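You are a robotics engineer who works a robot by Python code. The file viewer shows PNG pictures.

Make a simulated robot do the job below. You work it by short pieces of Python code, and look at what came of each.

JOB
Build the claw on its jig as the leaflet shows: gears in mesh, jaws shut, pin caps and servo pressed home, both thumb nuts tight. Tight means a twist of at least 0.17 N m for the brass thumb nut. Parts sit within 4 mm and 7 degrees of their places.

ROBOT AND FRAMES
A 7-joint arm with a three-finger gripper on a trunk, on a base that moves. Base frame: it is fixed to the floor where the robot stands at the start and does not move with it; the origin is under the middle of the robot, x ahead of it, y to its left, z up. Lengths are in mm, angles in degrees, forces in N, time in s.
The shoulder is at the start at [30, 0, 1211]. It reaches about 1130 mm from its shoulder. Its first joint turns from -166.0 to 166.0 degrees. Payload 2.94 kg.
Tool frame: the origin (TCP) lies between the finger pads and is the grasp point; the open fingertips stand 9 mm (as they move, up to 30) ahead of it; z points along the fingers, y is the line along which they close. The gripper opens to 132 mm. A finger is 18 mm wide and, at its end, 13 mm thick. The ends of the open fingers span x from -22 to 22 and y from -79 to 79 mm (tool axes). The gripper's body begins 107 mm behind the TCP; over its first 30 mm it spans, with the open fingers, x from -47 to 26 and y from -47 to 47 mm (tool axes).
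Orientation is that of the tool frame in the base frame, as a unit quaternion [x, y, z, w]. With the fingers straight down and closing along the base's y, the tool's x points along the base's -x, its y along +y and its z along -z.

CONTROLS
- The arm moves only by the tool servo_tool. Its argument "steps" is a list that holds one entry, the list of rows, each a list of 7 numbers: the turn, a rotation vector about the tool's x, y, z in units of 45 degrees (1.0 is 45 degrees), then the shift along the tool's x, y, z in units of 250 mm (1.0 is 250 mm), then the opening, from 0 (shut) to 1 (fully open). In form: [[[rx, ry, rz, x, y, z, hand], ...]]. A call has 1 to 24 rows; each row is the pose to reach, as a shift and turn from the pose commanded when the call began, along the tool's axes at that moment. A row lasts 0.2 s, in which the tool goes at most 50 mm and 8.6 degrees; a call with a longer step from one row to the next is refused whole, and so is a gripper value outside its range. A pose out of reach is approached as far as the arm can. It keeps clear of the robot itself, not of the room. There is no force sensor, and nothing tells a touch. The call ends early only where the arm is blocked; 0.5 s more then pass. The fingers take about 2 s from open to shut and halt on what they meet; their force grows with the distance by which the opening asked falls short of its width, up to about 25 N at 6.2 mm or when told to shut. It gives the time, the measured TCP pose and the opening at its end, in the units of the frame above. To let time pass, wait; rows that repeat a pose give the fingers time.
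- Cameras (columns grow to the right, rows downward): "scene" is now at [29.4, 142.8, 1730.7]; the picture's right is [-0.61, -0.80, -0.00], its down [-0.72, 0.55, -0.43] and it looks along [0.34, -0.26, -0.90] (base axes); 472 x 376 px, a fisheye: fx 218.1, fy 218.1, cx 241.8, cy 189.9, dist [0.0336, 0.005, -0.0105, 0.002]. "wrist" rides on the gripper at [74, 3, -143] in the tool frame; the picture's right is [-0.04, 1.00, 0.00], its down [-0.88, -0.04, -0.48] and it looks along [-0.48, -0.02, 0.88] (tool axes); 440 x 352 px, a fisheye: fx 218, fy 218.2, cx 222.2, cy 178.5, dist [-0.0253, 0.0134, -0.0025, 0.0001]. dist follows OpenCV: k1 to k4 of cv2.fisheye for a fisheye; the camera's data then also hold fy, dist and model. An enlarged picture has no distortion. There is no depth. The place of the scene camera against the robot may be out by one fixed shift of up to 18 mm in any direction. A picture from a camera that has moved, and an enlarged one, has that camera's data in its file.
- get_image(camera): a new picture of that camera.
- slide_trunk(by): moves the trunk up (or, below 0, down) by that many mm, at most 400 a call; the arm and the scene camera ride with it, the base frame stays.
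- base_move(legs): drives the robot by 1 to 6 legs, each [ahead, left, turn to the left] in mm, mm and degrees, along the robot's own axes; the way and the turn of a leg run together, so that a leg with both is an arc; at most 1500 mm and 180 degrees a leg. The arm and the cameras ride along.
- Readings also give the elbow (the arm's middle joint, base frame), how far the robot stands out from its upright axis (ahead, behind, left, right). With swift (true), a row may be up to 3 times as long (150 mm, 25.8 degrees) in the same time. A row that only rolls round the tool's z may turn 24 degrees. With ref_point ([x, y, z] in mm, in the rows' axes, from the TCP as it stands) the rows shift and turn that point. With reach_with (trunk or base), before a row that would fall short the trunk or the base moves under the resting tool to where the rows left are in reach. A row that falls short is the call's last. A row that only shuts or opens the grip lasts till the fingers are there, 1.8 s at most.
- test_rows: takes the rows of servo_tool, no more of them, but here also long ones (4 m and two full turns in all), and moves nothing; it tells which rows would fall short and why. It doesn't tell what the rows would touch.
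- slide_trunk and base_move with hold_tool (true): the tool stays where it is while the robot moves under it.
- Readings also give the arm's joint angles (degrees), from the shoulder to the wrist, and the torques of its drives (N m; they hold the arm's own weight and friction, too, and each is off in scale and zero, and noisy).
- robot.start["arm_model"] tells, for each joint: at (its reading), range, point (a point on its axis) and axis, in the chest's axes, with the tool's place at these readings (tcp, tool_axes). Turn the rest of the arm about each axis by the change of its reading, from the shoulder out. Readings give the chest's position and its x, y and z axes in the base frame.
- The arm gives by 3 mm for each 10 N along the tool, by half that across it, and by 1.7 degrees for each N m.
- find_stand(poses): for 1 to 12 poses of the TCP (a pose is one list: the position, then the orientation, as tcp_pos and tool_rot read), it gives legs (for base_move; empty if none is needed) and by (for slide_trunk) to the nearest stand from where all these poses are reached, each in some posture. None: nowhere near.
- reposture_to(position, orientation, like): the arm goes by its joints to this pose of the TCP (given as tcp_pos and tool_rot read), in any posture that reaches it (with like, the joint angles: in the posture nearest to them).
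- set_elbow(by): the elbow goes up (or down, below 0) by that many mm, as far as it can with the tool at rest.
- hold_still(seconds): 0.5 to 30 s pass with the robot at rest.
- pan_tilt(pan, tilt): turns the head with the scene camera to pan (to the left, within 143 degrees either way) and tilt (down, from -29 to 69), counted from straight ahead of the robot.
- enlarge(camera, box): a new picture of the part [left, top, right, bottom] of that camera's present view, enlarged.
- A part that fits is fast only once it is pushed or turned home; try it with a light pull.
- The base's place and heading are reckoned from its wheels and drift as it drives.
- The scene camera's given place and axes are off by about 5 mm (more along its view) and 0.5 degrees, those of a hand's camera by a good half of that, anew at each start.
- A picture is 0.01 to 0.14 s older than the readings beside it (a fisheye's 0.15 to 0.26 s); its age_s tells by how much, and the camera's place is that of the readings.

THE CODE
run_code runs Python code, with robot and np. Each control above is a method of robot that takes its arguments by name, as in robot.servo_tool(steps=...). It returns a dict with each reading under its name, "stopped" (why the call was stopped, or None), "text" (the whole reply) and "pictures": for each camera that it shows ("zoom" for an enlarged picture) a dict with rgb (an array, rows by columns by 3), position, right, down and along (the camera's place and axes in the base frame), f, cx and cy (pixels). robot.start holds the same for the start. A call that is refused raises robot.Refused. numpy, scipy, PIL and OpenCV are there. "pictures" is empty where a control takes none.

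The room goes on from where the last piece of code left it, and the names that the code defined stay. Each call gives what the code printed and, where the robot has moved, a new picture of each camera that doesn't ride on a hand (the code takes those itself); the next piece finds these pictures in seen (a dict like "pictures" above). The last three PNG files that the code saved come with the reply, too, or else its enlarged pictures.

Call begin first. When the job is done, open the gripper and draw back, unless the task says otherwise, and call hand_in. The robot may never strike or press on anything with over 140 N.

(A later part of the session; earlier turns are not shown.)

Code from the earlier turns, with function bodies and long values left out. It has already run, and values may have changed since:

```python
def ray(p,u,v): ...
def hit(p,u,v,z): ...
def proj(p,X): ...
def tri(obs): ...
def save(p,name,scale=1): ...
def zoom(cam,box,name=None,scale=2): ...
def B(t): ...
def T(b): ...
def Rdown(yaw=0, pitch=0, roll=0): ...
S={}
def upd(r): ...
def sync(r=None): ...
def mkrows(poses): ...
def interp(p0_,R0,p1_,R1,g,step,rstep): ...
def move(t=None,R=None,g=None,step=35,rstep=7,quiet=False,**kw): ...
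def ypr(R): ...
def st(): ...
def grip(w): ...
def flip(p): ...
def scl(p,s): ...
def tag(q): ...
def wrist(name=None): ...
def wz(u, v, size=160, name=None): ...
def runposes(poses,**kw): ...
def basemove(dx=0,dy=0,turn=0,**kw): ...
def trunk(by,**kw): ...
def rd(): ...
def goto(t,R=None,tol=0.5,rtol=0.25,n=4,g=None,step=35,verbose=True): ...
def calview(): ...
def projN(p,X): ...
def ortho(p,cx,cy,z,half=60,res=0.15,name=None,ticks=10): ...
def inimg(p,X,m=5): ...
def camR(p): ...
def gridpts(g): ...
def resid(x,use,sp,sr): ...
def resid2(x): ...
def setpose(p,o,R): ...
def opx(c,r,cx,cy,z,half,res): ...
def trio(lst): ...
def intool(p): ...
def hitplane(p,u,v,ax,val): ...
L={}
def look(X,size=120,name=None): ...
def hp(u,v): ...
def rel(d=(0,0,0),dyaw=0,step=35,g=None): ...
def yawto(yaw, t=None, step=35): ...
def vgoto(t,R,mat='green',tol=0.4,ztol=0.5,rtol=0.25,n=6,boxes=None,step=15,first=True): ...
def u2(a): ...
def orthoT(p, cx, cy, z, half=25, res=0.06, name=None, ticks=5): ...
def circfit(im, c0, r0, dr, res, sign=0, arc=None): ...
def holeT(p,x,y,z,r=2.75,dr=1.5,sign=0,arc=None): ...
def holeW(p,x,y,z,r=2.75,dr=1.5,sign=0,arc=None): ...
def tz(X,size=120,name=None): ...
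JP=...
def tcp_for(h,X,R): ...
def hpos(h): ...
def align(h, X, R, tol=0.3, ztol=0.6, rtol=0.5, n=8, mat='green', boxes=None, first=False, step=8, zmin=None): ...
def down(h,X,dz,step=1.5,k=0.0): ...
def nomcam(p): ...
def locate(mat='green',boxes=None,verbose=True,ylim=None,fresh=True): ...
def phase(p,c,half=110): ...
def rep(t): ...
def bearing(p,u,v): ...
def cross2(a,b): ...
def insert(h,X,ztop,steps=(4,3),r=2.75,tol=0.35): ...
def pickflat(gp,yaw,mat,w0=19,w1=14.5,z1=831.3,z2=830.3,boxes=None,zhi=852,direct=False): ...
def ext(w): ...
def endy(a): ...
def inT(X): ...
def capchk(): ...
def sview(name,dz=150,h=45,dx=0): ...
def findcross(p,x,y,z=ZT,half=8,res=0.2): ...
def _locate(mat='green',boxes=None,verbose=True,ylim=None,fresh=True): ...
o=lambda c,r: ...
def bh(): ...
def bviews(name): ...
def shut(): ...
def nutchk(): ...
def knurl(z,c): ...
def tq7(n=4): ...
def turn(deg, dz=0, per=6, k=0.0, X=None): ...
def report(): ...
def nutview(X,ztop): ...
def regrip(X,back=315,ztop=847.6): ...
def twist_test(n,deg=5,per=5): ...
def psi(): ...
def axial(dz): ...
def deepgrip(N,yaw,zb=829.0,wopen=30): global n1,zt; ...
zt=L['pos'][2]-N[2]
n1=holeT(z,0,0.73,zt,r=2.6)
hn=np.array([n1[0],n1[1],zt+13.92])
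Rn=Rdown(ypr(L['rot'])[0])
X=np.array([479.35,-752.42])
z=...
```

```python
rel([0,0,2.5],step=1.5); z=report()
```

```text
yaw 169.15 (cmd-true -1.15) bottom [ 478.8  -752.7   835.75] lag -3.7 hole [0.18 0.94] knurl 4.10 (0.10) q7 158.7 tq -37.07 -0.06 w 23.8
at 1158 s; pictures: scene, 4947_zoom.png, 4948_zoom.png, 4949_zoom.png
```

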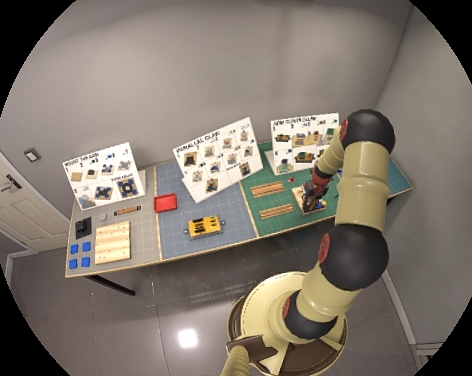

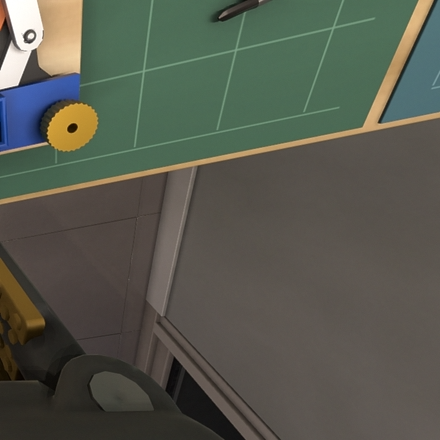

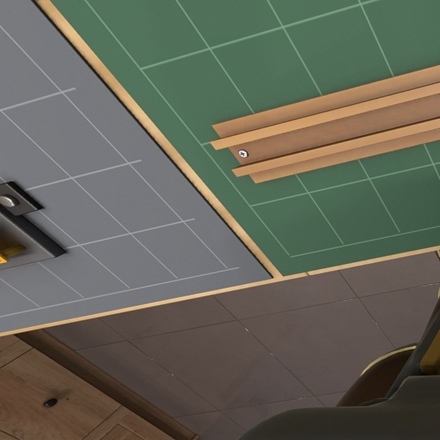

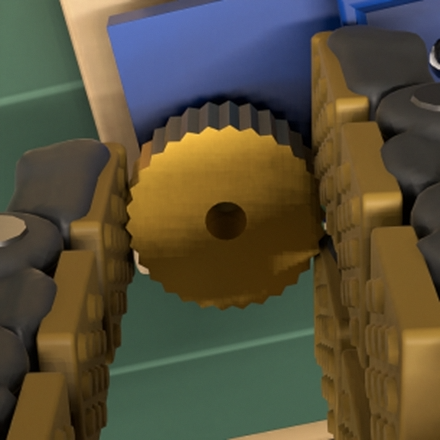

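```python
rel([0,0,-2.7],step=1.5); rd()
z=regrip(X,318,ztop=850)
for i in range(3):
    turn(106,dz=0.2,k=0.3,X=X); z=report()
save(z,'z.png')
```

```text
t 1160.8 tcpT [ 475.78 -769.9   872.2 ] err [ 0.87 -0.54 -0.79] ypr [168.13  -0.13   0.22] w 34.7 q [32.2, 20.8, 40.2, 91.6, -0.3, 27.2, 158.4]
hole T [ 479.   -752.68  850.  ] r 2.56 e 0.019
hole T [ 479.48 -752.41  850.  ] r 2.55 e 0.001
NUT top [ 479.24 -752.54  850.48] [0.18 0.18] bottom 836.5586968407463
   e [ 0.06 -0.63  0.94] 0.34
   e [-0.32  1.03  0.24] 0.32
   e [ 0.57  0.12 -0.6 ] 0.33
   e [-0.2  -0.11  0.13] 0.34
point at [ 479.05 -752.65  836.89] tcp [ 479.87 -752.01  874.04] ypr [126.88  -0.27   0.18] w 34.7 t 1172.3
t 1173.0 tcpT [ 476.85 -767.51  873.8 ] err [ 2.36  2.38 -0.62] ypr [126.29  -0.22   0.07] w 27.9 q [32.2, 21.0, 39.8, 91.5, 0.0, 27.6, -160.1]
t 1173.8 tcpT [ 475.97 -767.97  873.6 ] err [ 1.48  1.92 -0.82] ypr [126.29   0.07  -0.14] w 23.6 q [32.3, 20.8, 40.0, 91.8, 0.2, 27.1, -160.3]
yaw 127.35 (cmd-true -1.35) bottom [ 478.76 -752.69  836.84] lag -0.1 hole [0.5  0.73] knurl -1.78 (0.12) q7 -160.2 tq -33.15 -0.07 w 23.6
yaw 21.20 (cmd-true -1.20) bottom [ 479.27 -752.06  836.52] lag 0.7 hole [0.43 0.77] knurl -2.39 (0.09) q7 -54.2 tq -34.03 -0.02 w 23.6
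yaw -84.98 (cmd-true -1.02) bottom [ 479.55 -752.65  836.38] lag 0.6 hole [0.45 0.73] knurl -2.80 (0.22) q7 51.7 tq -35.51 0.07 w 23.6
yaw 169.06 (cmd-true -1.06) bottom [ 478.92 -752.93  836.01] lag 0.2 hole [0.48 0.74] knurl -3.11 (0.08) q7 158.3 tq -32.19 -0.04 w 23.6
at 1188 s; pictures: scene, z.png
```

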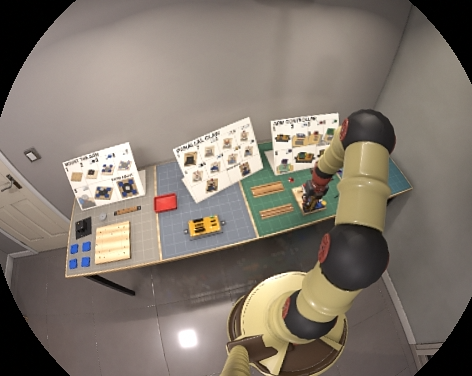

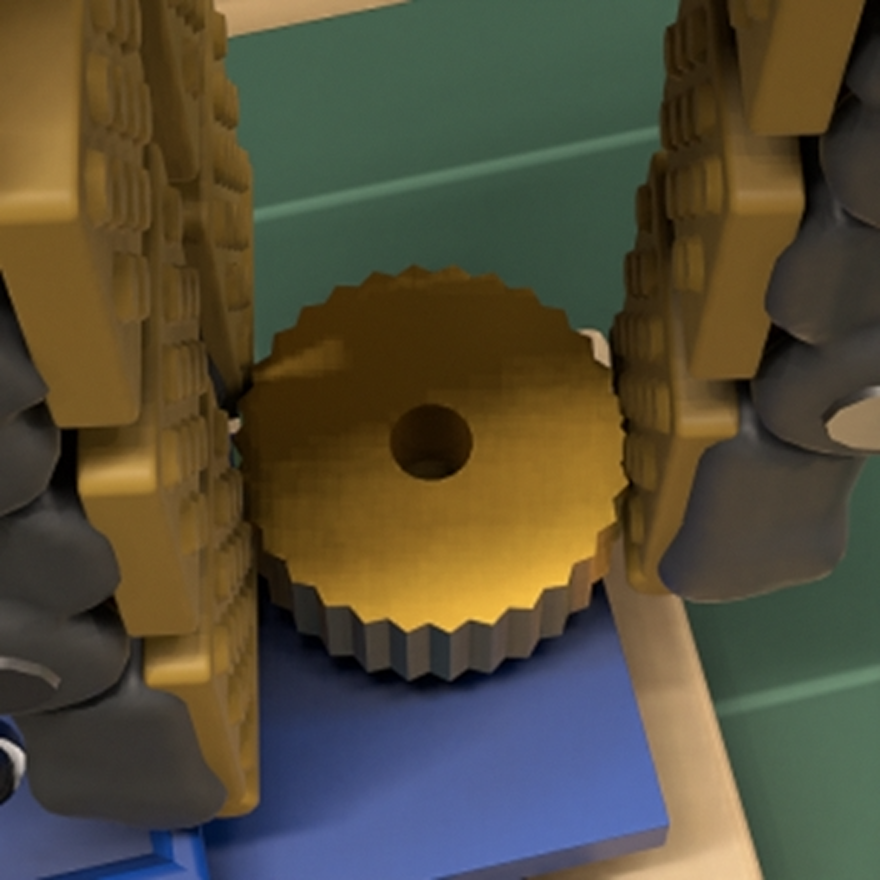

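```python
for k,zt_ in enumerate((849.7,849.0)):
    z=regrip(X,318,ztop=zt_)
    for i in range(3):
        turn(106,dz=0.2,k=0.3,X=X); z=report()
save(z,'z.png')
```

```text
t 1189.1 tcpT [ 475.83 -769.39  873.  ] err [ 1.83  0.22 -0.3 ] ypr [168.02  -0.01   0.11] w 34.8 q [32.3, 20.7, 40.3, 91.6, -0.1, 27.1, 158.2]
hole T [ 479.18 -752.72  849.7 ] r 2.56 e 0.003
hole T [ 479.32 -752.42  849.7 ] r 2.55 e 0.002
NUT top [ 479.25 -752.57  849.79] [0.16 0.16] bottom 835.8686230395988
   e [-0.07 -0.28 -0.05] 0.18
point at [ 479.18 -752.85  836.02] tcp [ 479.9  -752.16  873.16] ypr [127.1   -0.14   0.11] w 34.8 t 1197.8
t 1198.6 tcpT [ 475.97 -769.96  873.7 ] err [1.29 0.1  0.59] ypr [126.04  -0.07   0.14] w 28.0 q [32.3, 21.1, 39.8, 91.5, 0.1, 27.6, -160.0]
t 1199.4 tcpT [ 475.75 -769.99  873.7 ] err [1.07 0.07 0.59] ypr [125.93   0.15  -0.29] w 24.1 q [32.4, 20.9, 40.0, 91.7, 0.3, 27.0, -160.2]
yaw 127.08 (cmd-true -1.08) bottom [ 479.29 -753.16  836.37] lag 1.3 hole [-0.06  0.86] knurl 3.36 (0.12) q7 -160.2 tq -32.68 -0.02 w 24.1
yaw 21.28 (cmd-true -1.28) bottom [ 478.95 -752.37  835.87] lag -0.3 hole [0.07 0.9 ] knurl 2.60 (0.09) q7 -54.6 tq -33.05 -0.12 w 24.1
yaw -84.98 (cmd-true -1.02) bottom [ 479.33 -752.5   835.57] lag 0.8 hole [0.2  0.88] knurl 1.49 (0.22) q7 52.4 tq -33.23 -0.03 w 24.1
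yaw 169.16 (cmd-true -1.16) bottom [ 479.01 -752.71  834.97] lag 0.5 hole [0.27 0.9 ] knurl 0.73 (0.09) q7 157.7 tq -32.07 0.02 w 24.1
t 1214.9 tcpT [ 475.25 -768.26  871.9 ] err [ 1.06  1.33 -0.4 ] ypr [168.13   0.01  -0.23] w 35.0 q [32.3, 20.9, 40.2, 91.5, 0.4, 27.3, 157.7]
hole T [ 479.18 -752.72  849.  ] r 2.56 e 0.023
hole T [ 479.31 -752.37  849.  ] r 2.55 e 0.003
NUT top [ 479.24 -752.54  849.07] [0.18 0.18] bottom 835.1473541855322
   e [-0.2   0.45  0.44] 0.32
   e [-0.23 -0.2   0.66] 0.32
   e [-0.06 -0.44  0.01] 0.31
point at [ 479.18 -752.98  835.36] tcp [ 479.98 -752.19  872.5 ] ypr [126.89  -0.07   0.31] w 35.0 t 1226.4
t 1227.5 tcpT [ 476.31 -769.86  870.8 ] err [ 0.51 -0.43 -1.74] ypr [125.78  -0.15   0.29] w 28.7 q [32.2, 21.1, 40.1, 91.3, -0.3, 27.5, -159.3]
t 1228.5 tcpT [ 475.75 -769.99  871.1 ] err [-0.06 -0.57 -1.44] ypr [125.78   0.14   0.07] w 24.0 q [32.2, 20.9, 40.3, 91.5, -0.3, 27.0, -159.4]
yaw 126.92 (cmd-true -0.92) bottom [ 479.06 -753.22  835.21] lag -0.7 hole [-0.16  0.69] knurl -3.89 (0.13) q7 -159.4 tq -34.38 -0.1 w 24.0
yaw 20.86 (cmd-true -0.86) bottom [ 478.78 -752.21  834.66] lag -0.2 hole [-0.17  0.69] knurl -4.01 (0.11) q7 -53.4 tq -33.32 -0.13 w 24.0
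yaw -84.80 (cmd-true -1.20) bottom [ 479.56 -752.31  834.4 ] lag -0.4 hole [-0.1   0.65] knurl -3.81 (0.20) q7 51.5 tq -34.23 -0.11 w 24.0
yaw 169.13 (cmd-true -1.13) bottom [ 479.18 -753.    833.99] lag -0.7 hole [-0.12  0.68] knurl -3.81 (0.09) q7 158.2 tq -34.28 -0.32 w 24.0
at 1243 s; pictures: scene, z.png
```

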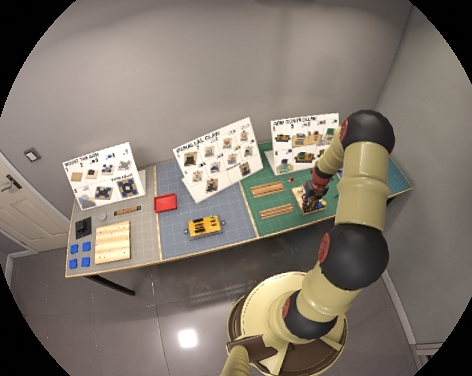

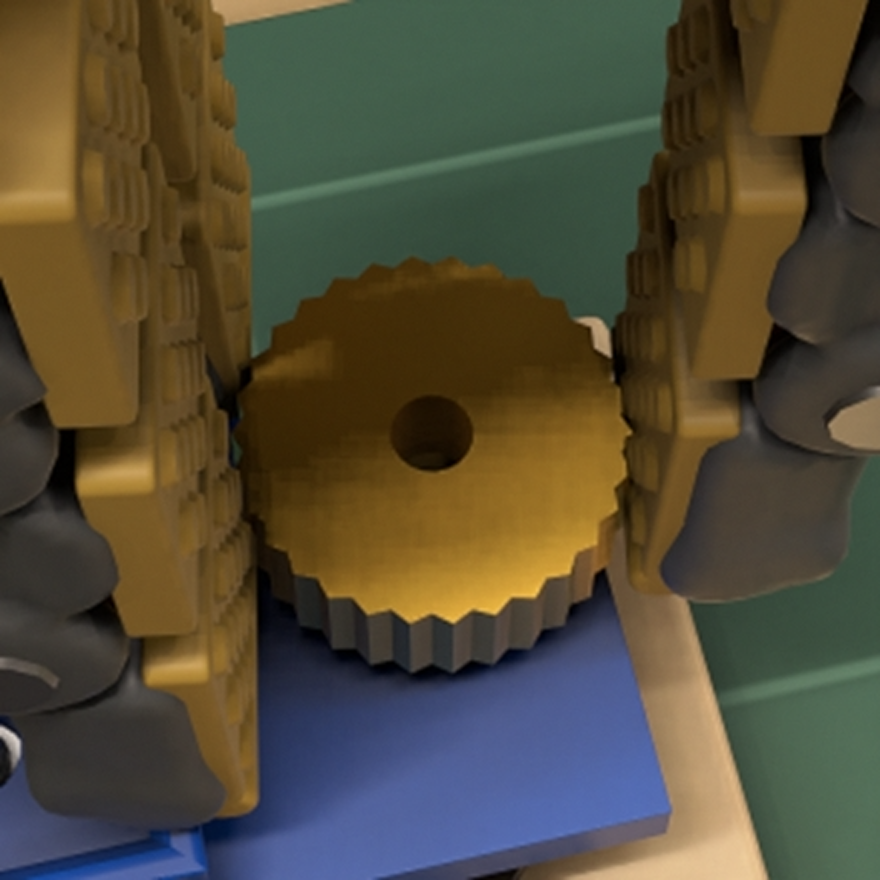

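```python
z=regrip(X,318,ztop=848.3)
for i in range(9):
    turn(32,dz=0.05,k=0.2,X=X); z=report()
save(z,'z.png')
```

```text
t 1243.8 tcpT [ 476.24 -769.1   870.7 ] err [ 0.87 -0.06 -0.54] ypr [168.02  -0.11  -0.01] w 34.5 q [32.3, 21.0, 40.4, 91.1, 0.0, 27.5, 158.0]
hole T [ 479.18 -752.72  848.3 ] r 2.56 e 0.003
hole T [ 479.3  -752.38  848.3 ] r 2.55 e 0.001
NUT top [ 479.24 -752.55  848.35] [0.18 0.18] bottom 834.429884260061
   e [ 0.42 -0.38  0.53] 0.13
   e [ 0.64 -0.04 -0.16] 0.13
   e [-0.06 -0.21  0.31] 0.13
point at [ 479.18 -752.76  834.94] tcp [ 479.76 -752.13  872.09] ypr [126.96  -0.06  -0.11] w 34.7 t 1254.6
t 1255.2 tcpT [ 475.57 -768.89  872.3 ] err [0.76 0.19 0.24] ypr [125.93   0.33  -0.11] w 28.0 q [32.3, 20.5, 40.6, 91.6, 0.1, 26.7, -159.8]
t 1256.0 tcpT [ 474.95 -769.53  872.4 ] err [ 0.14 -0.45  0.34] ypr [125.78   0.22  -0.07] w 23.9 q [32.3, 20.6, 40.6, 91.5, 0.1, 26.8, -159.7]
yaw 126.91 (cmd-true -0.91) bottom [ 478.62 -752.46  835.16] lag 0.9 hole [1.   0.76] knurl 1.89 (0.12) q7 -159.7 tq -32.93 -0.12 w 23.9
yaw 95.22 (cmd-true -1.22) bottom [ 478.83 -752.11  835.05] lag 1.0 hole [0.97 0.74] knurl 1.77 (0.10) q7 -128.6 tq -32.2 -0.06 w 23.9
yaw 62.95 (cmd-true -0.95) bottom [ 479.2  -751.94  834.95] lag 0.7 hole [0.82 0.76] knurl 1.43 (0.11) q7 -96.6 tq -31.81 -0.04 w 23.9
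yaw 31.11 (cmd-true -1.11) bottom [ 479.4  -752.15  834.64] lag -0.4 hole [0.61 0.8 ] knurl 0.30 (0.06) q7 -64.6 tq -34.58 -0.03 w 23.9
yaw -1.20 (cmd-true -0.80) bottom [ 479.46 -752.27  834.47] lag -0.6 hole [0.4  0.86] knurl -1.22 (0.10) q7 -32.3 tq -33.75 0.08 w 23.9
yaw -32.81 (cmd-true -1.19) bottom [ 479.6  -752.47  834.4 ] lag -0.6 hole [0.42 0.87] knurl -1.93 (0.13) q7 -0.6 tq -33.3 -0.08 w 23.9
yaw -65.09 (cmd-true -0.91) bottom [ 479.7  -752.9   834.15] lag 0.4 hole [0.6  0.96] knurl -5.65 (0.17) q7 30.9 tq -32.63 0.08 w 23.9
yaw -96.76 (cmd-true -1.24) bottom [ 479.47 -753.16  833.98] lag 0.3 hole [0.68 0.86] knurl 0.75 (0.22) q7 63.4 tq -34.09 -0.09 w 23.9
yaw -129.06 (cmd-true -0.94) bottom [ 479.56 -752.88  833.96] lag -1.0 hole [0.29 0.75] knurl 1.30 (0.13) q7 95.4 tq -33.04 0.02 w 23.6
yaw -160.86 (cmd-true -1.14) bottom [ 479.64 -752.9   833.89] lag -0.9 hole [-0.1   0.75] knurl -2.51 (0.08) q7 127.3 tq -33.4 0.09 w 24.0
at 1275 s; pictures: scene, z.png
```

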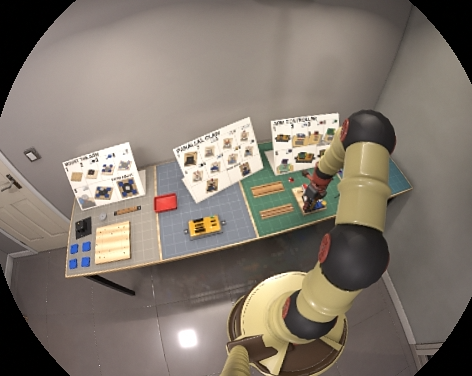

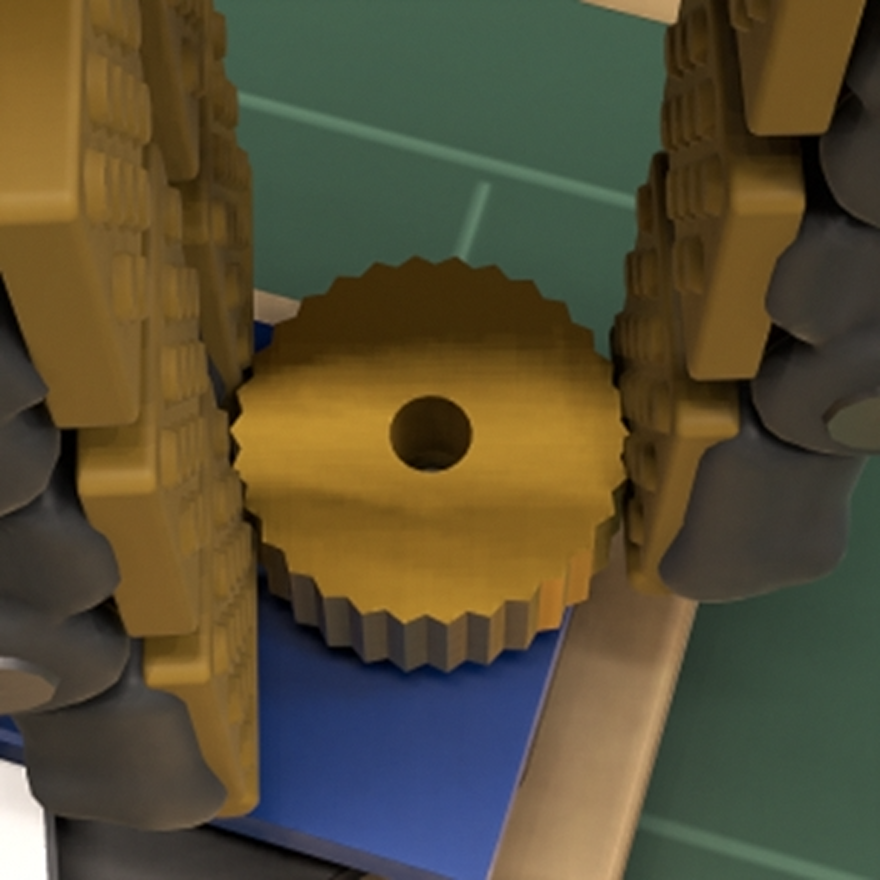

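```python
psi()
for i in range(6):
    turn(5,dz=0.0); psi()
wrist('w.png')
```

```text
yaw -160.98 (cmd-true -1.02) bottom [ 479.65 -752.91  833.88] lag -0.9 hole [-0.09  0.75] knurl -2.52 (0.08) q7 127.4 tq -33.43 -0.01 w 24.0
      psi 2.46
yaw -165.74 (cmd-true -1.26) bottom [ 479.87 -752.87  833.85] lag -0.8 hole [-0.39  0.79] knurl -4.38 (0.08) q7 132.7 tq -32.31 -0.03 w 24.0
      psi 5.36
yaw -170.54 (cmd-true -1.46) bottom [ 479.94 -752.86  833.84] lag -0.8 hole [-0.45  0.81] knurl -5.98 (0.10) q7 137.2 tq -32.05 -0.04 w 24.0
      psi 8.56
yaw -176.05 (cmd-true -0.95) bottom [ 479.75 -752.88  833.85] lag -0.8 hole [-0.27  0.83] knurl 4.23 (0.11) q7 142.2 tq -33.42 -0.1 w 24.0
      psi 0.27
yaw 179.32 (cmd-true -1.32) bottom [ 478.78 -752.9   833.89] lag -0.4 hole [0.67 0.89] knurl -0.27 (0.10) q7 147.6 tq -31.97 -0.14 w 24.0
      psi 0.40
yaw 174.00 (cmd-true -1.00) bottom [ 478.87 -752.85  833.89] lag -0.4 hole [0.53 0.81] knurl -5.06 (0.10) q7 152.5 tq -33.8 -0.09 w 24.0
      psi 0.93
yaw 168.89 (cmd-true -0.89) bottom [ 478.77 -752.92  833.91] lag -0.4 hole [0.56 0.74] knurl 2.10 (0.09) q7 158.3 tq -34.9 -0.17 w 24.0
      psi 1.21
at 1282 s; pictures: scene, w.png
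```

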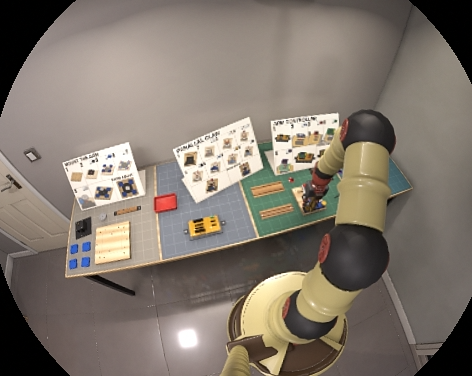

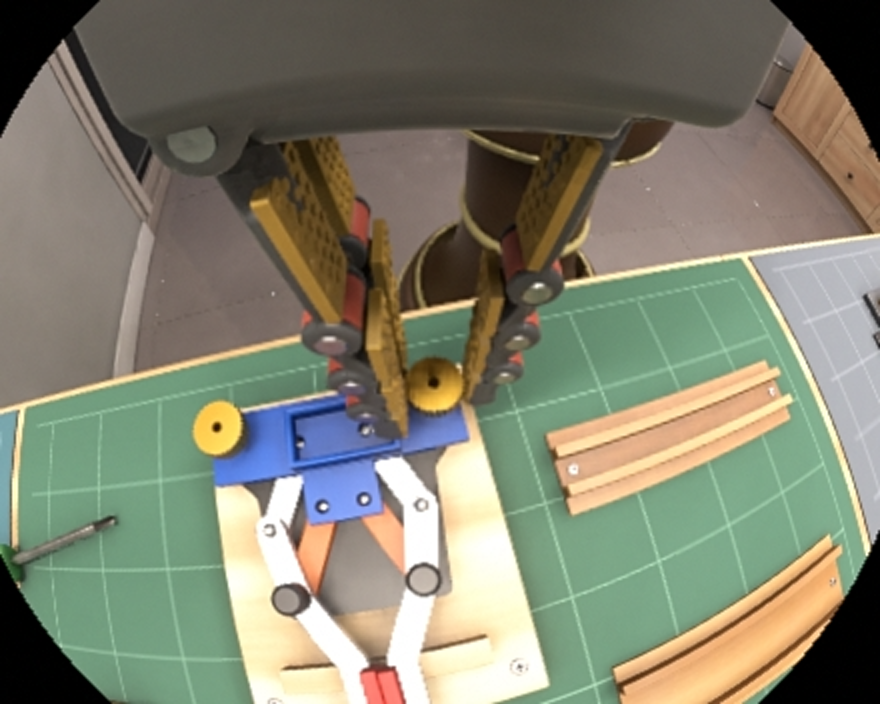

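```python
z=regrip(X,318,ztop=847.8)
import io, contextlib
def qpsi():
    with contextlib.redirect_stdout(io.StringIO()):
        v=psi()
    return v
def track(n,step,dz=0.0):
    v0=qpsi(); tot=0; out=[]
    for i in range(n):
        turn(step,dz=dz,k=0.15,X=X); v=qpsi(); d=(v-v0+2)%12-2; tot+=d; v0=v
        out.append('%.1f'%d)
    print('nut steps',' '.join(out),'total %.1f'%tot,'bottom',hpos(hn),'w',S['w'],'q7',S['r']['joint angles'][6],'lag %.1f'%(T(S['pos'])[2]-T(S['cpos'])[2]))
track(20,8); z=report(); save(z,'z.png')
```

```text
t 1283.1 tcpT [ 473.69 -769.87  870.3 ] err [-0.56 -1.14 -0.61] ypr [167.79   0.33   0.25] w 34.6 q [32.4, 20.7, 40.6, 91.6, 0.0, 26.6, 158.2]
hole T [ 479.15 -752.71  847.8 ] r 2.55 e 0.002
hole T [ 479.32 -752.38  847.8 ] r 2.55 e 0.003
NUT top [ 479.23 -752.55  847.91] [0.18 0.18] bottom 833.9941579380809
   e [ 0.26 -0.31  0.83] 0.31
   e [-0.44  0.24  0.03] 0.30
   e [ 0.54 -0.71  0.24] 0.30
   e [-0.48  0.19  0.08] 0.31
   e [-0.43  0.13  0.13] 0.30
point at [ 478.8  -752.41  834.33] tcp [ 479.41 -751.51  871.47] ypr [126.88   0.25   0.17] w 34.6 t 1296.0
t 1297.1 tcpT [ 475.45 -768.95  870.4 ] err [-0.16 -0.31 -0.9 ] ypr [126.29   0.51  -0.29] w 28.8 q [32.2, 20.6, 40.6, 91.8, 0.0, 26.2, -160.1]
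t 1298.1 tcpT [ 474.94 -769.22  870.5 ] err [-0.67 -0.57 -0.8 ] ypr [126.18   0.44  -0.14] w 23.9 q [32.2, 20.6, 40.6, 91.7, -0.2, 26.3, -159.8]
yaw 127.30 (cmd-true -1.30) bottom [ 478.76 -752.68  834.25] lag -0.1 hole [0.59 0.73] knurl -3.65 (0.13) q7 -159.9 tq -33.51 -0.15 w 23.9
nut steps 0.3 0.6 0.6 1.1 2.9 0.6 0.5 1.2 4.3 7.3 7.5 7.8 8.2 7.5 7.9 8.0 7.1 0.4 0.3 0.9 total 74.8 bottom [ 479.66 -752.37  833.46] w 23.5 q7 0.2 lag 0.4
yaw -32.79 (cmd-true -1.21) bottom [ 479.67 -752.37  833.47] lag 0.4 hole [0.16 0.69] knurl -4.87 (0.15) q7 0.2 tq -35.45 0.01 w 23.5
at 1325 s; pictures: scene, z.png
```

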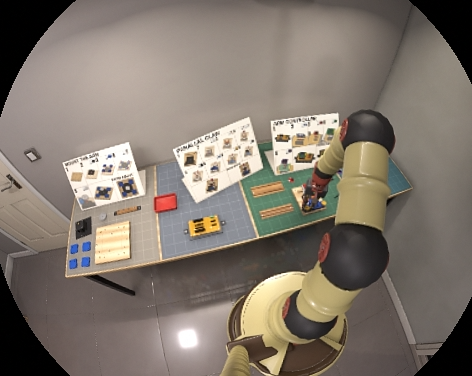

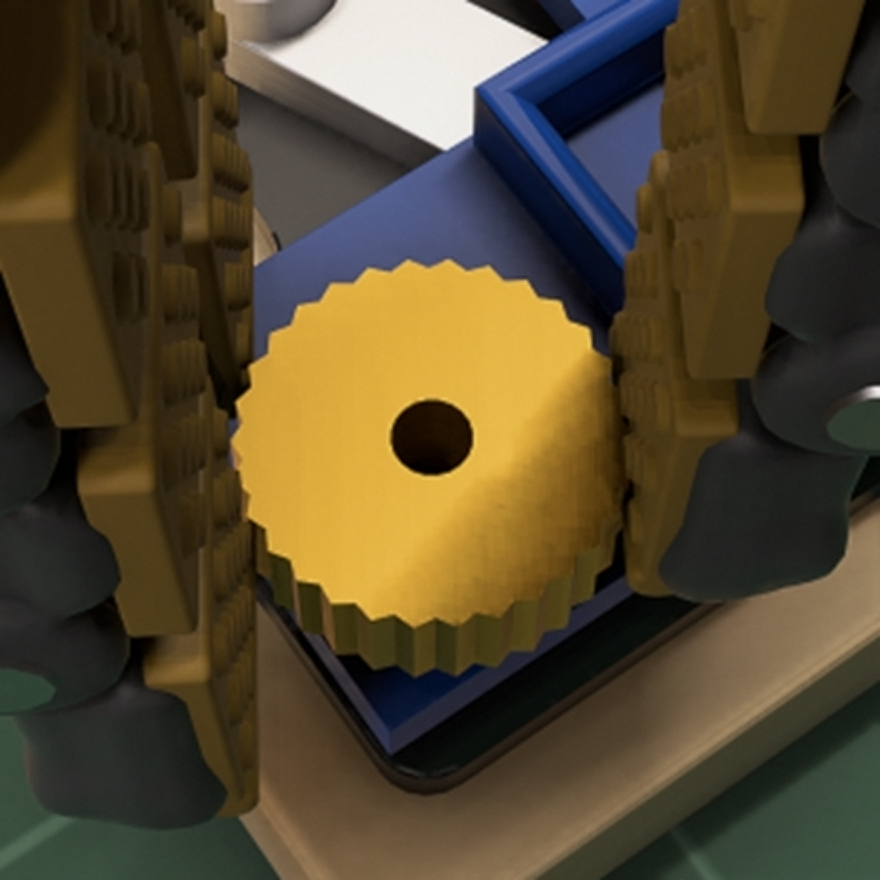

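```python
rel([0,0,0.6]); track(19,8); z=report(); save(z,'z.png')
```

```text
nut steps 2.5 0.3 0.1 0.2 0.6 0.3 0.2 0.2 0.5 0.1 0.0 0.7 0.5 -0.6 -0.1 0.7 0.6 0.1 0.2 total 7.2 bottom [ 479.95 -753.26  834.5 ] w 24.2 q7 153.0 lag -0.5
yaw 175.18 (cmd-true -1.18) bottom [ 479.96 -753.24  834.5 ] lag -0.5 hole [-0.32  0.64] knurl -5.62 (0.08) q7 153.0 tq -32.58 -0.07 w 24.2
at 1352 s; pictures: scene, z.png
```

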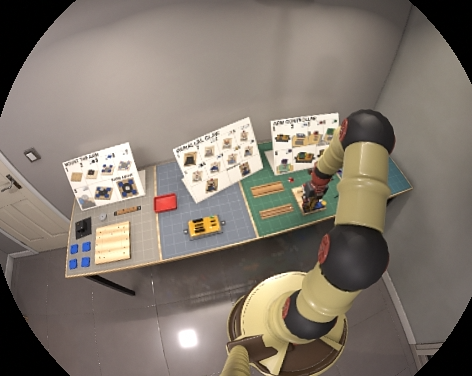

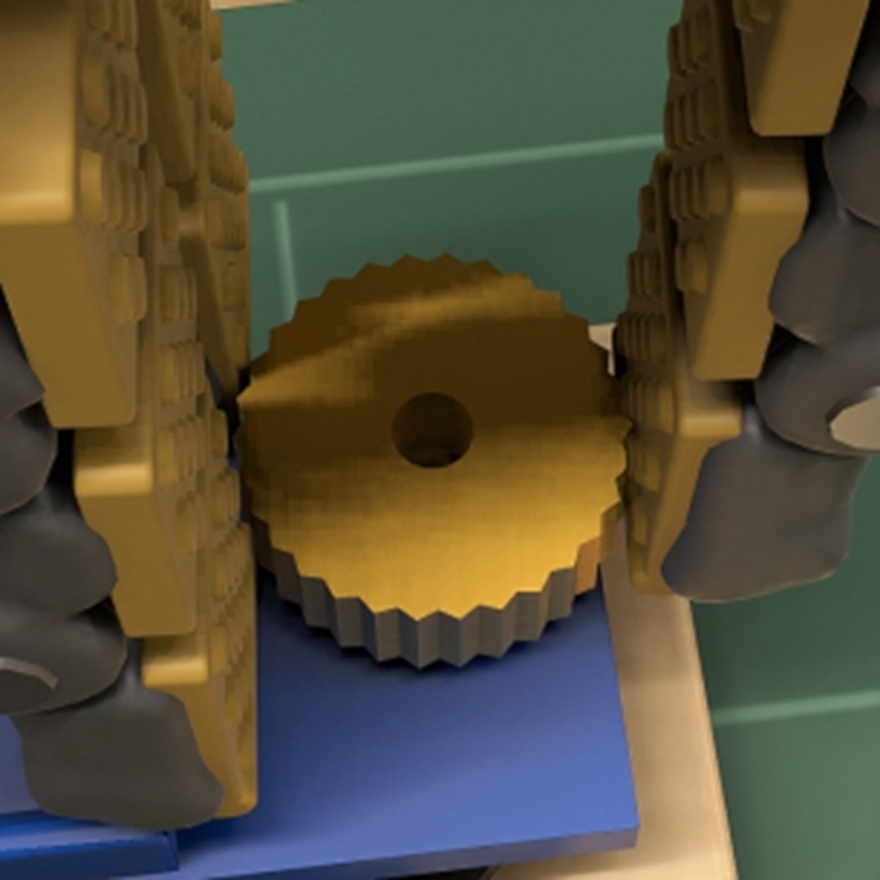

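```python
z=regrip(X,312,ztop=847.7)
track(19,8,dz=0.02); track(19,8); z=report(); save(z,'z.png')
```

```text
t 1353.0 tcpT [ 475.83 -767.08  871.6 ] err [1.24 0.97 0.41] ypr [174.11   0.34   0.04] w 35.3 q [32.3, 20.5, 40.8, 91.6, 0.5, 26.6, 151.6]
hole T [ 479.17 -752.71  847.7 ] r 2.55 e 0.001
hole T [ 479.35 -752.37  847.7 ] r 2.55 e 0.001
NUT top [ 479.26 -752.54  847.87] [0.18 0.18] bottom 833.948497216429
   e [-0.48 -0.48  0.29] 0.13
   e [-0.36 -0.6   0.22] 0.13
   e [0.82 0.44 0.31] 0.13
   e [ 0.02 -0.12 -0.2 ] 0.13
point at [ 479.29 -752.66  833.95] tcp [ 479.97 -751.89  871.09] ypr [127.25   0.     0.13] w 35.3 t 1365.1
t 1365.7 tcpT [ 475.5  -768.45  870.2 ] err [ 0.51  1.42 -0.67] ypr [126.18   0.04   0.11] w 28.0 q [32.2, 20.9, 40.5, 91.3, -0.1, 27.1, -159.8]
t 1366.2 tcpT [ 475.1  -769.05  870.1 ] err [ 0.11  0.82 -0.77] ypr [126.29  -0.07   0.14] w 24.0 q [32.2, 21.0, 40.4, 91.2, -0.1, 27.3, -159.9]
yaw 127.25 (cmd-true -1.25) bottom [ 478.9  -752.65  834.03] lag -0.1 hole [0.32 0.92] knurl -5.56 (0.12) q7 -159.8 tq -33.16 -0.05 w 24.0
nut steps 0.2 0.2 0.7 0.2 0.4 0.3 0.5 0.2 0.5 0.8 4.0 7.4 4.4 7.3 1.0 0.4 0.5 2.5 4.6 total 36.2 bottom [ 478.96 -752.08  833.64] w 23.7 q7 -8.4 lag 1.6
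nut steps 0.4 0.3 0.2 0.2 0.0 -0.1 0.1 -0.0 0.1 0.0 -0.1 0.1 0.2 -0.5 0.1 0.5 -0.6 2.3 9.9 total 12.9 bottom [ 480.22 -752.94  833.47] w 23.9 q7 144.5 lag 0.3
yaw -176.76 (cmd-true -1.25) bottom [ 480.21 -752.93  833.47] lag 0.3 hole [-0.88  0.83] knurl 3.58 (0.10) q7 144.5 tq -31.49 -0.17 w 23.9
at 1416 s; pictures: scene, z.png
```

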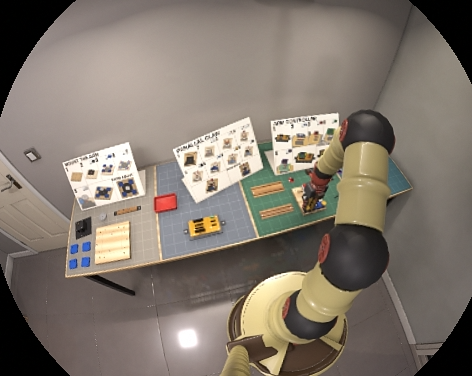

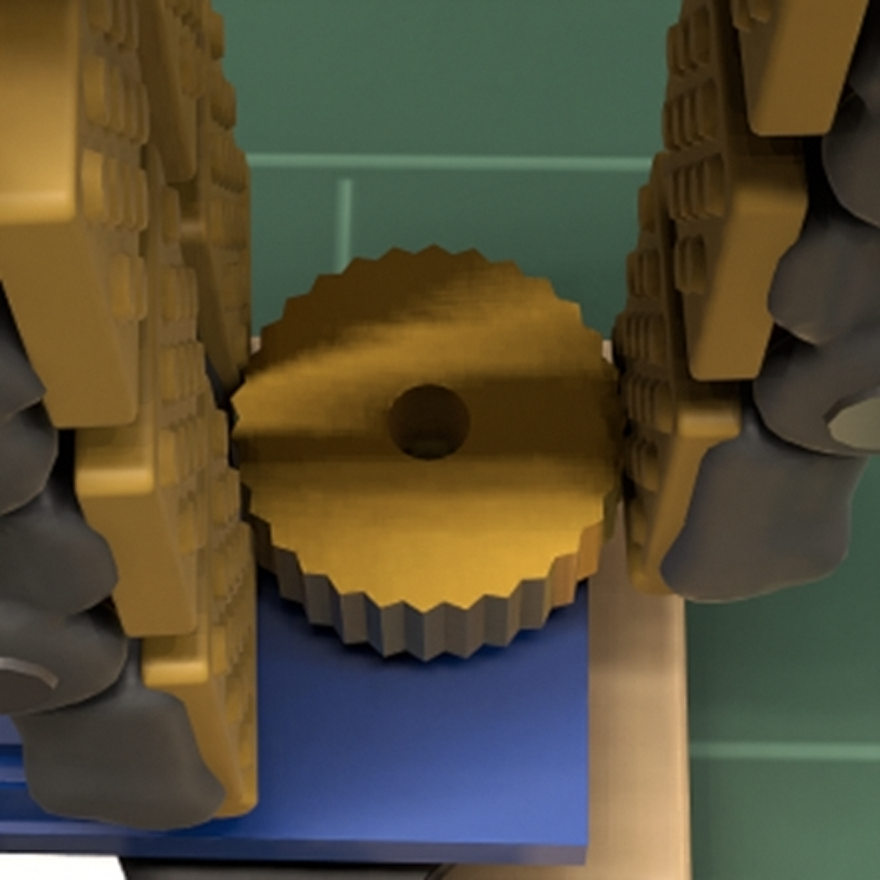

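```python
z=look([*X,847.87],110); ortho(z,479.25,-752.55,847.87,16,0.04,'o.png')
```

```text
at 1416 s; pictures: o.png
```

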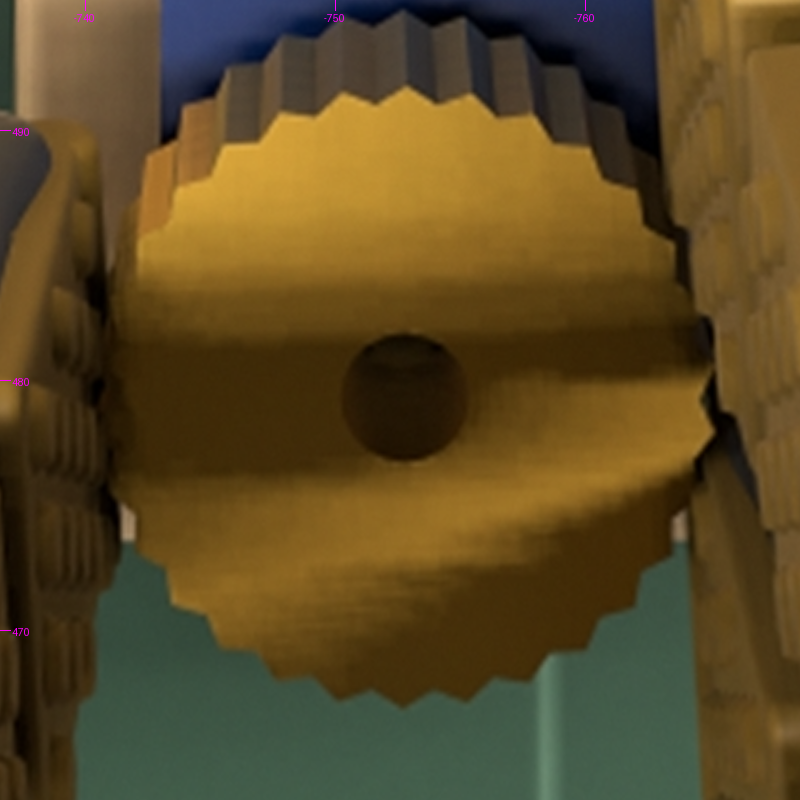

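```python
z=regrip(X,304,ztop=847.8)
def track2(n,step,off,dz=0.0):
    global hn
    h0=hn.copy(); off=np.array([off[0],off[1],0.])
    runposes([(S['cpos']-S['crot'].apply(off),S['crot'],S['grip'])])
    v0=qpsi(); tot=0; out=[]
    for i in range(n):
        hn=h0+off
        try: turn(step,dz=dz)
        finally: hn=h0
        v=qpsi(); d=(v-v0+2)%12-2; tot+=d; v0=v; out.append('%.1f'%d)
    e=L['rot'].inv().apply(B(np.r_[X-hpos(hn)[:2],0]))
    print('off',off[:2],'yaw %.0f'%S['yaw'],'steps',' '.join(out),'total %.1f'%tot,'bottom %.2f'%hpos(hn)[2],'nut in tool',e[:2],'w',S['w'],'q7',S['r']['joint angles'][6],'lag %.1f'%(T(S['pos'])[2]-T(S['cpos'])[2]))
    runposes([(S['cpos']+S['crot'].apply(off),S['crot'],S['grip'])])
rel([0,0,0.3])
for off in ([0,0],[-2,0],[2,0],[0,2],[0,-2],[0,0],[-2,0],[2,0]):
    track2(4,8,off)
z=report(); save(z,'z.png')
```

```text
t 1417.6 tcpT [ 474.87 -768.46  871.3 ] err [1.02 1.07 1.2 ] ypr [-177.79   -0.09   -0.13] w 34.9 q [32.3, 20.7, 40.7, 91.2, 0.2, 27.2, 143.9]
hole T [ 479.25 -752.75  847.8 ] r 2.55 e 0.024
hole T [ 479.28 -752.35  847.8 ] r 2.55 e 0.020
NUT top [ 479.27 -752.55  847.86] [0.2 0.2] bottom 833.9356690542077
   e [ 0.05 -0.52  1.09] 0.29
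   e [-0.51 -0.58 -0.24] 0.27
   e [-0.49 -0.58 -0.26] 0.29
   e [-0.45 -0.56 -0.43] 0.31
   e [ 0.22  0.48 -0.29] 0.31
   e [ 0.37  0.34 -0.25] 0.42
   e [ 0.31  0.08 -0.29] 0.31
point at [ 479.58 -752.48  833.84] tcp [ 480.23 -751.72  870.99] ypr [127.28   0.01   0.09] w 34.9 t 1431.7
t 1432.7 tcpT [ 475.75 -769.99  870.3 ] err [ 1.02 -0.19  0.41] ypr [126.29   0.54  -0.18] w 28.3 q [32.2, 20.6, 40.9, 91.3, 0.0, 26.5, -160.0]
t 1433.7 tcpT [ 475.73 -769.05  870.1 ] err [1.   0.76 0.21] ypr [126.29   0.36   0.  ] w 24.0 q [32.2, 20.7, 40.9, 91.2, -0.2, 26.6, -159.8]
yaw 127.25 (cmd-true -1.13) bottom [ 479.23 -753.24  833.43] lag 0.9 hole [-0.42  0.78] knurl -4.38 (0.14) q7 -159.7 tq -33.64 -0.08 w 24.0
off [0. 0.] yaw 94 steps -0.0 -0.0 0.1 0.0 total 0.1 bottom 832.76 nut in tool [-0.8  -0.38] w 24.1 q7 -128.1 lag 0.2
off [-2.  0.] yaw 62 steps -0.1 4.6 7.8 8.7 total 21.0 bottom 832.69 nut in tool [-1.29 -0.4 ] w 23.8 q7 -96.9 lag -0.4
off [2. 0.] yaw 30 steps -0.1 0.3 0.0 -0.3 total -0.1 bottom 833.39 nut in tool [ 0.01 -0.18] w 23.9 q7 -63.8 lag 0.7
off [0. 2.] yaw -2 steps 0.1 0.0 -0.1 0.1 total 0.2 bottom 833.67 nut in tool [ 0.   -0.14] w 23.9 q7 -33.0 lag 0.9
off [ 0. -2.] yaw -34 steps -0.1 0.0 -0.0 0.0 total -0.0 bottom 833.47 nut in tool [ 0.9  -0.09] w 23.8 q7 -0.1 lag 1.6
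off [0. 0.] yaw -66 steps -0.1 -0.1 0.1 0.1 total 0.1 bottom 832.85 nut in tool [ 0.46 -0.05] w 24.1 q7 31.9 lag 0.4
off [-2.  0.] yaw -98 steps 6.8 1.9 9.3 9.4 total 27.5 bottom 832.76 nut in tool [-4.08 -0.44] w 24.4 q7 63.3 lag 0.1
off [2. 0.] yaw -130 steps 5.4 3.2 -0.2 0.2 total 8.6 bottom 833.42 nut in tool [ 0.86 -0.39] w 24.1 q7 95.1 lag 0.6
yaw -128.57 (cmd-true -1.31) bottom [ 479.1  -753.34  833.42] lag 0.6 hole [0.76 0.83] knurl 4.03 (0.13) q7 95.5 tq -32.67 0.03 w 24.1
at 1486 s; pictures: scene, z.png
```

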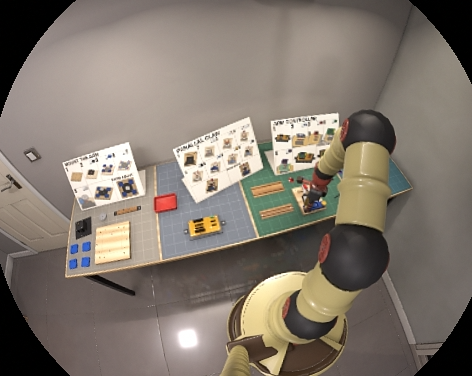

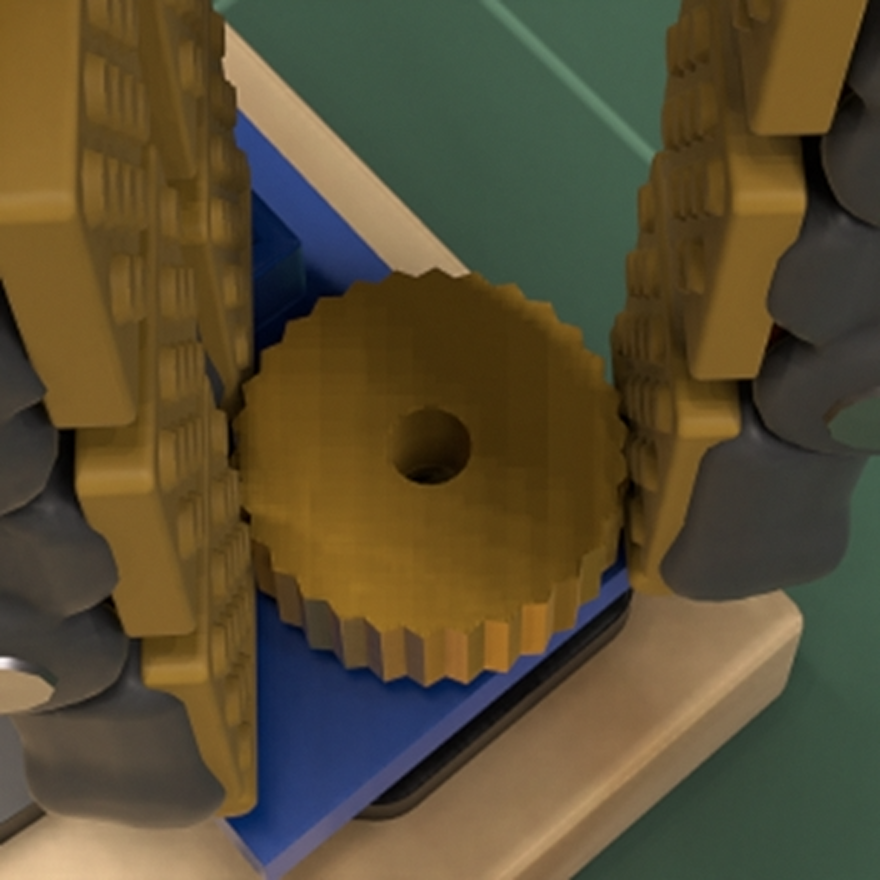

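```python
NT=np.array([479.26,-752.55,847.86])
def psi2():
    locate(verbose=False); q0=inT(NT); z=tz(q0,130)
    im=orthoT(z,q0[0],q0[1],q0[2],6.6,0.05); n=im.shape[0]; c,rr,e=circfit(im,[(n-1)/2]*2,2.6,1.0,0.05)
    q=np.array([q0[0]+(c[1]-(n-1)/2)*.05,q0[1]-(c[0]-(n-1)/2)*.05,q0[2]])
    ph,am=knurl(z,q); S['pz']=z
    return (-ypr(L['rot'])[0]+ph)%12,am,q
def track3(n,step,off,dz=0.0,ret=True):
    global hn
    h0=hn.copy(); off=np.array([off[0],off[1],0.])
    runposes([(S['cpos']-S['crot'].apply(off),S['crot'],S['grip'])])
    v0,am,q=psi2(); tot=0
    for i in range(n):
        hn=h0+off
        try: turn(step,dz=dz)
        finally: hn=h0
        v,am,q=psi2(); d=(v-v0+2)%12-2; tot+=d; v0=v
        print('  yaw %.0f d %.1f amp %.2f nut'%(S['yaw'],d,am),q,'w',S['w'],'dy %.2f'%((ypr(S['crot'])[0]-ypr(L['rot'])[0]+180)%360-180),'t7',S['r']['joint torques'][6])
    print('total %.1f'%tot,'q7',S['r']['joint angles'][6],'lag %.1f'%(T(S['pos'])[2]-T(S['cpos'])[2]))
    if ret: runposes([(S['cpos']+S['crot'].apply(off),S['crot'],S['grip'])])
rel([0,0,0.5]); track3(8,8,[-1.5,0]); save(S['pz'],'z.png')
```

```text
yaw -138 d -0.3 amp 0.11 nut [ 0.07  0.78 22.68] w 23.8 dy -1.32 t7 0.0
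  yaw -146 d -0.3 amp 0.06 nut [-0.56  0.73 22.72] w 24.0 dy -1.48 t7 -0.14
  yaw -154 d 0.7 amp 0.05 nut [-0.35  0.87 22.7 ] w 24.0 dy -1.24 t7 0.13
  yaw -162 d -0.6 amp 0.06 nut [-1.    0.65 22.86] w 24.0 dy -1.37 t7 0.04
  yaw -170 d 0.2 amp 0.08 nut [-1.63  0.42 22.82] w 24.5 dy -1.46 t7 0.29
  yaw -178 d -0.1 amp 0.07 nut [-0.65  0.76 22.8 ] w 24.0 dy -1.17 t7 -0.25
  yaw -186 d 0.1 amp 0.10 nut [-0.32  0.86 22.8 ] w 24.0 dy -1.37 t7 0.12
  yaw -194 d 0.0 amp 0.07 nut [-1.2   0.52 22.69] w 24.0 dy -1.23 t7 0.09
total -0.2 q7 160.5 lag 1.1
at 1498 s; pictures: scene, z.png
```

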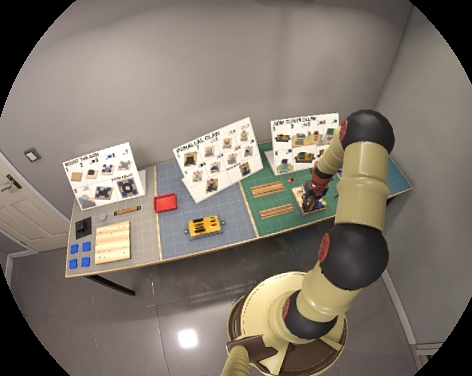

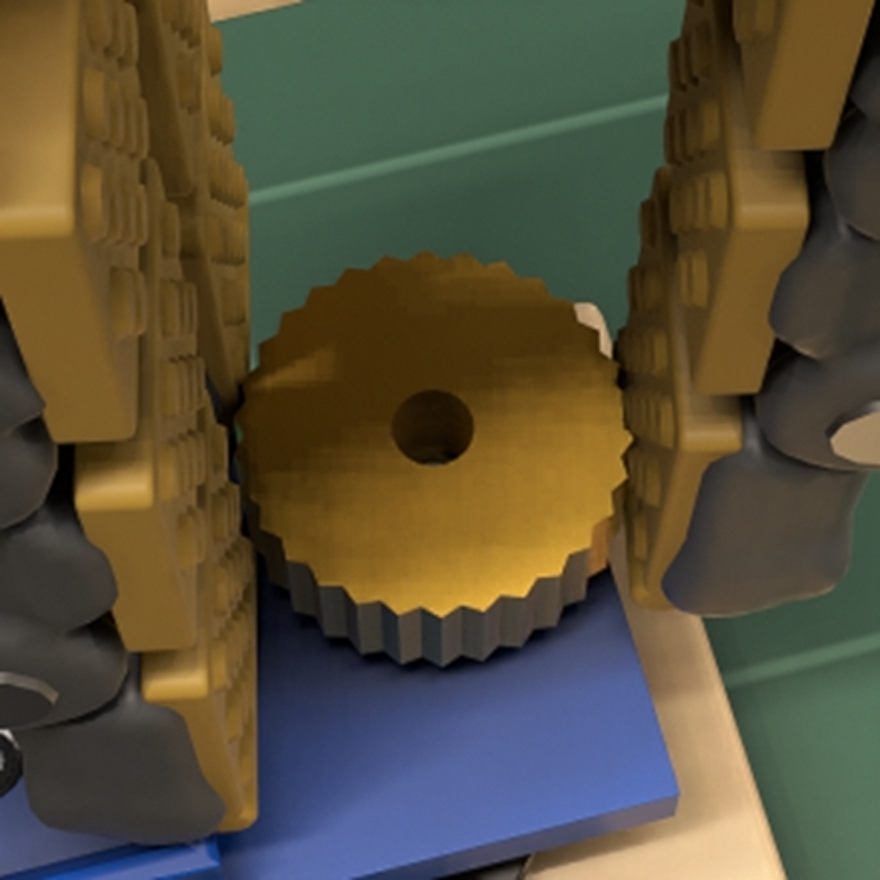

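```python
lag=T(S['pos'])[2]-T(S['cpos'])[2]
rel([0,0,max(0,min(lag,2.5))]); grip(35); rel([0,0,25],step=8)
v1=nutview(X,847.86)
XL=X.copy(); X=np.array(JP['SR'][:2])
yawto(-20,rep([X[0],X[1],896]),step=20)
v1=nutview(X,847.8)
yawto(126,rep([X[0],X[1],885]),step=20)
v2=nutview(X,847.8)
NR,res=trio([v1,v2]); print(NR,res)
save(v2[0],'z.png')
```

```text
t 1499.1 tcpT [ 473.94 -769.42  870.1 ] err [-0.2   0.15 -1.  ] ypr [166.3    0.35  -0.1 ] w 35.0 q [32.5, 20.7, 40.5, 91.7, 0.9, 26.6, 159.0]
hole T [ 479.16 -752.72  847.86] r 2.55 e 0.008
t 1506.7 tcpT [ 478.25 -863.63  896.5 ] err [2.59 1.94 0.82] ypr [-19.89  -0.12  -0.23] w 35.0 q [39.9, 25.3, 35.9, 84.1, -0.1, 34.3, -21.5]
hole T [ 479.55 -848.51  847.8 ] r 2.55 e 0.001
t 1511.8 tcpT [ 474.47 -862.33  885.8 ] err [0.82 2.31 1.47] ypr [125.93   0.18  -0.18] w 35.0 q [40.1, 26.0, 36.4, 84.0, 0.3, 33.2, -167.9]
hole T [ 479.23 -848.72  847.8 ] r 2.56 e 0.024
[ 479.38 -848.62  847.95] [0.18 0.18]
at 1512 s; pictures: scene, z.png
```

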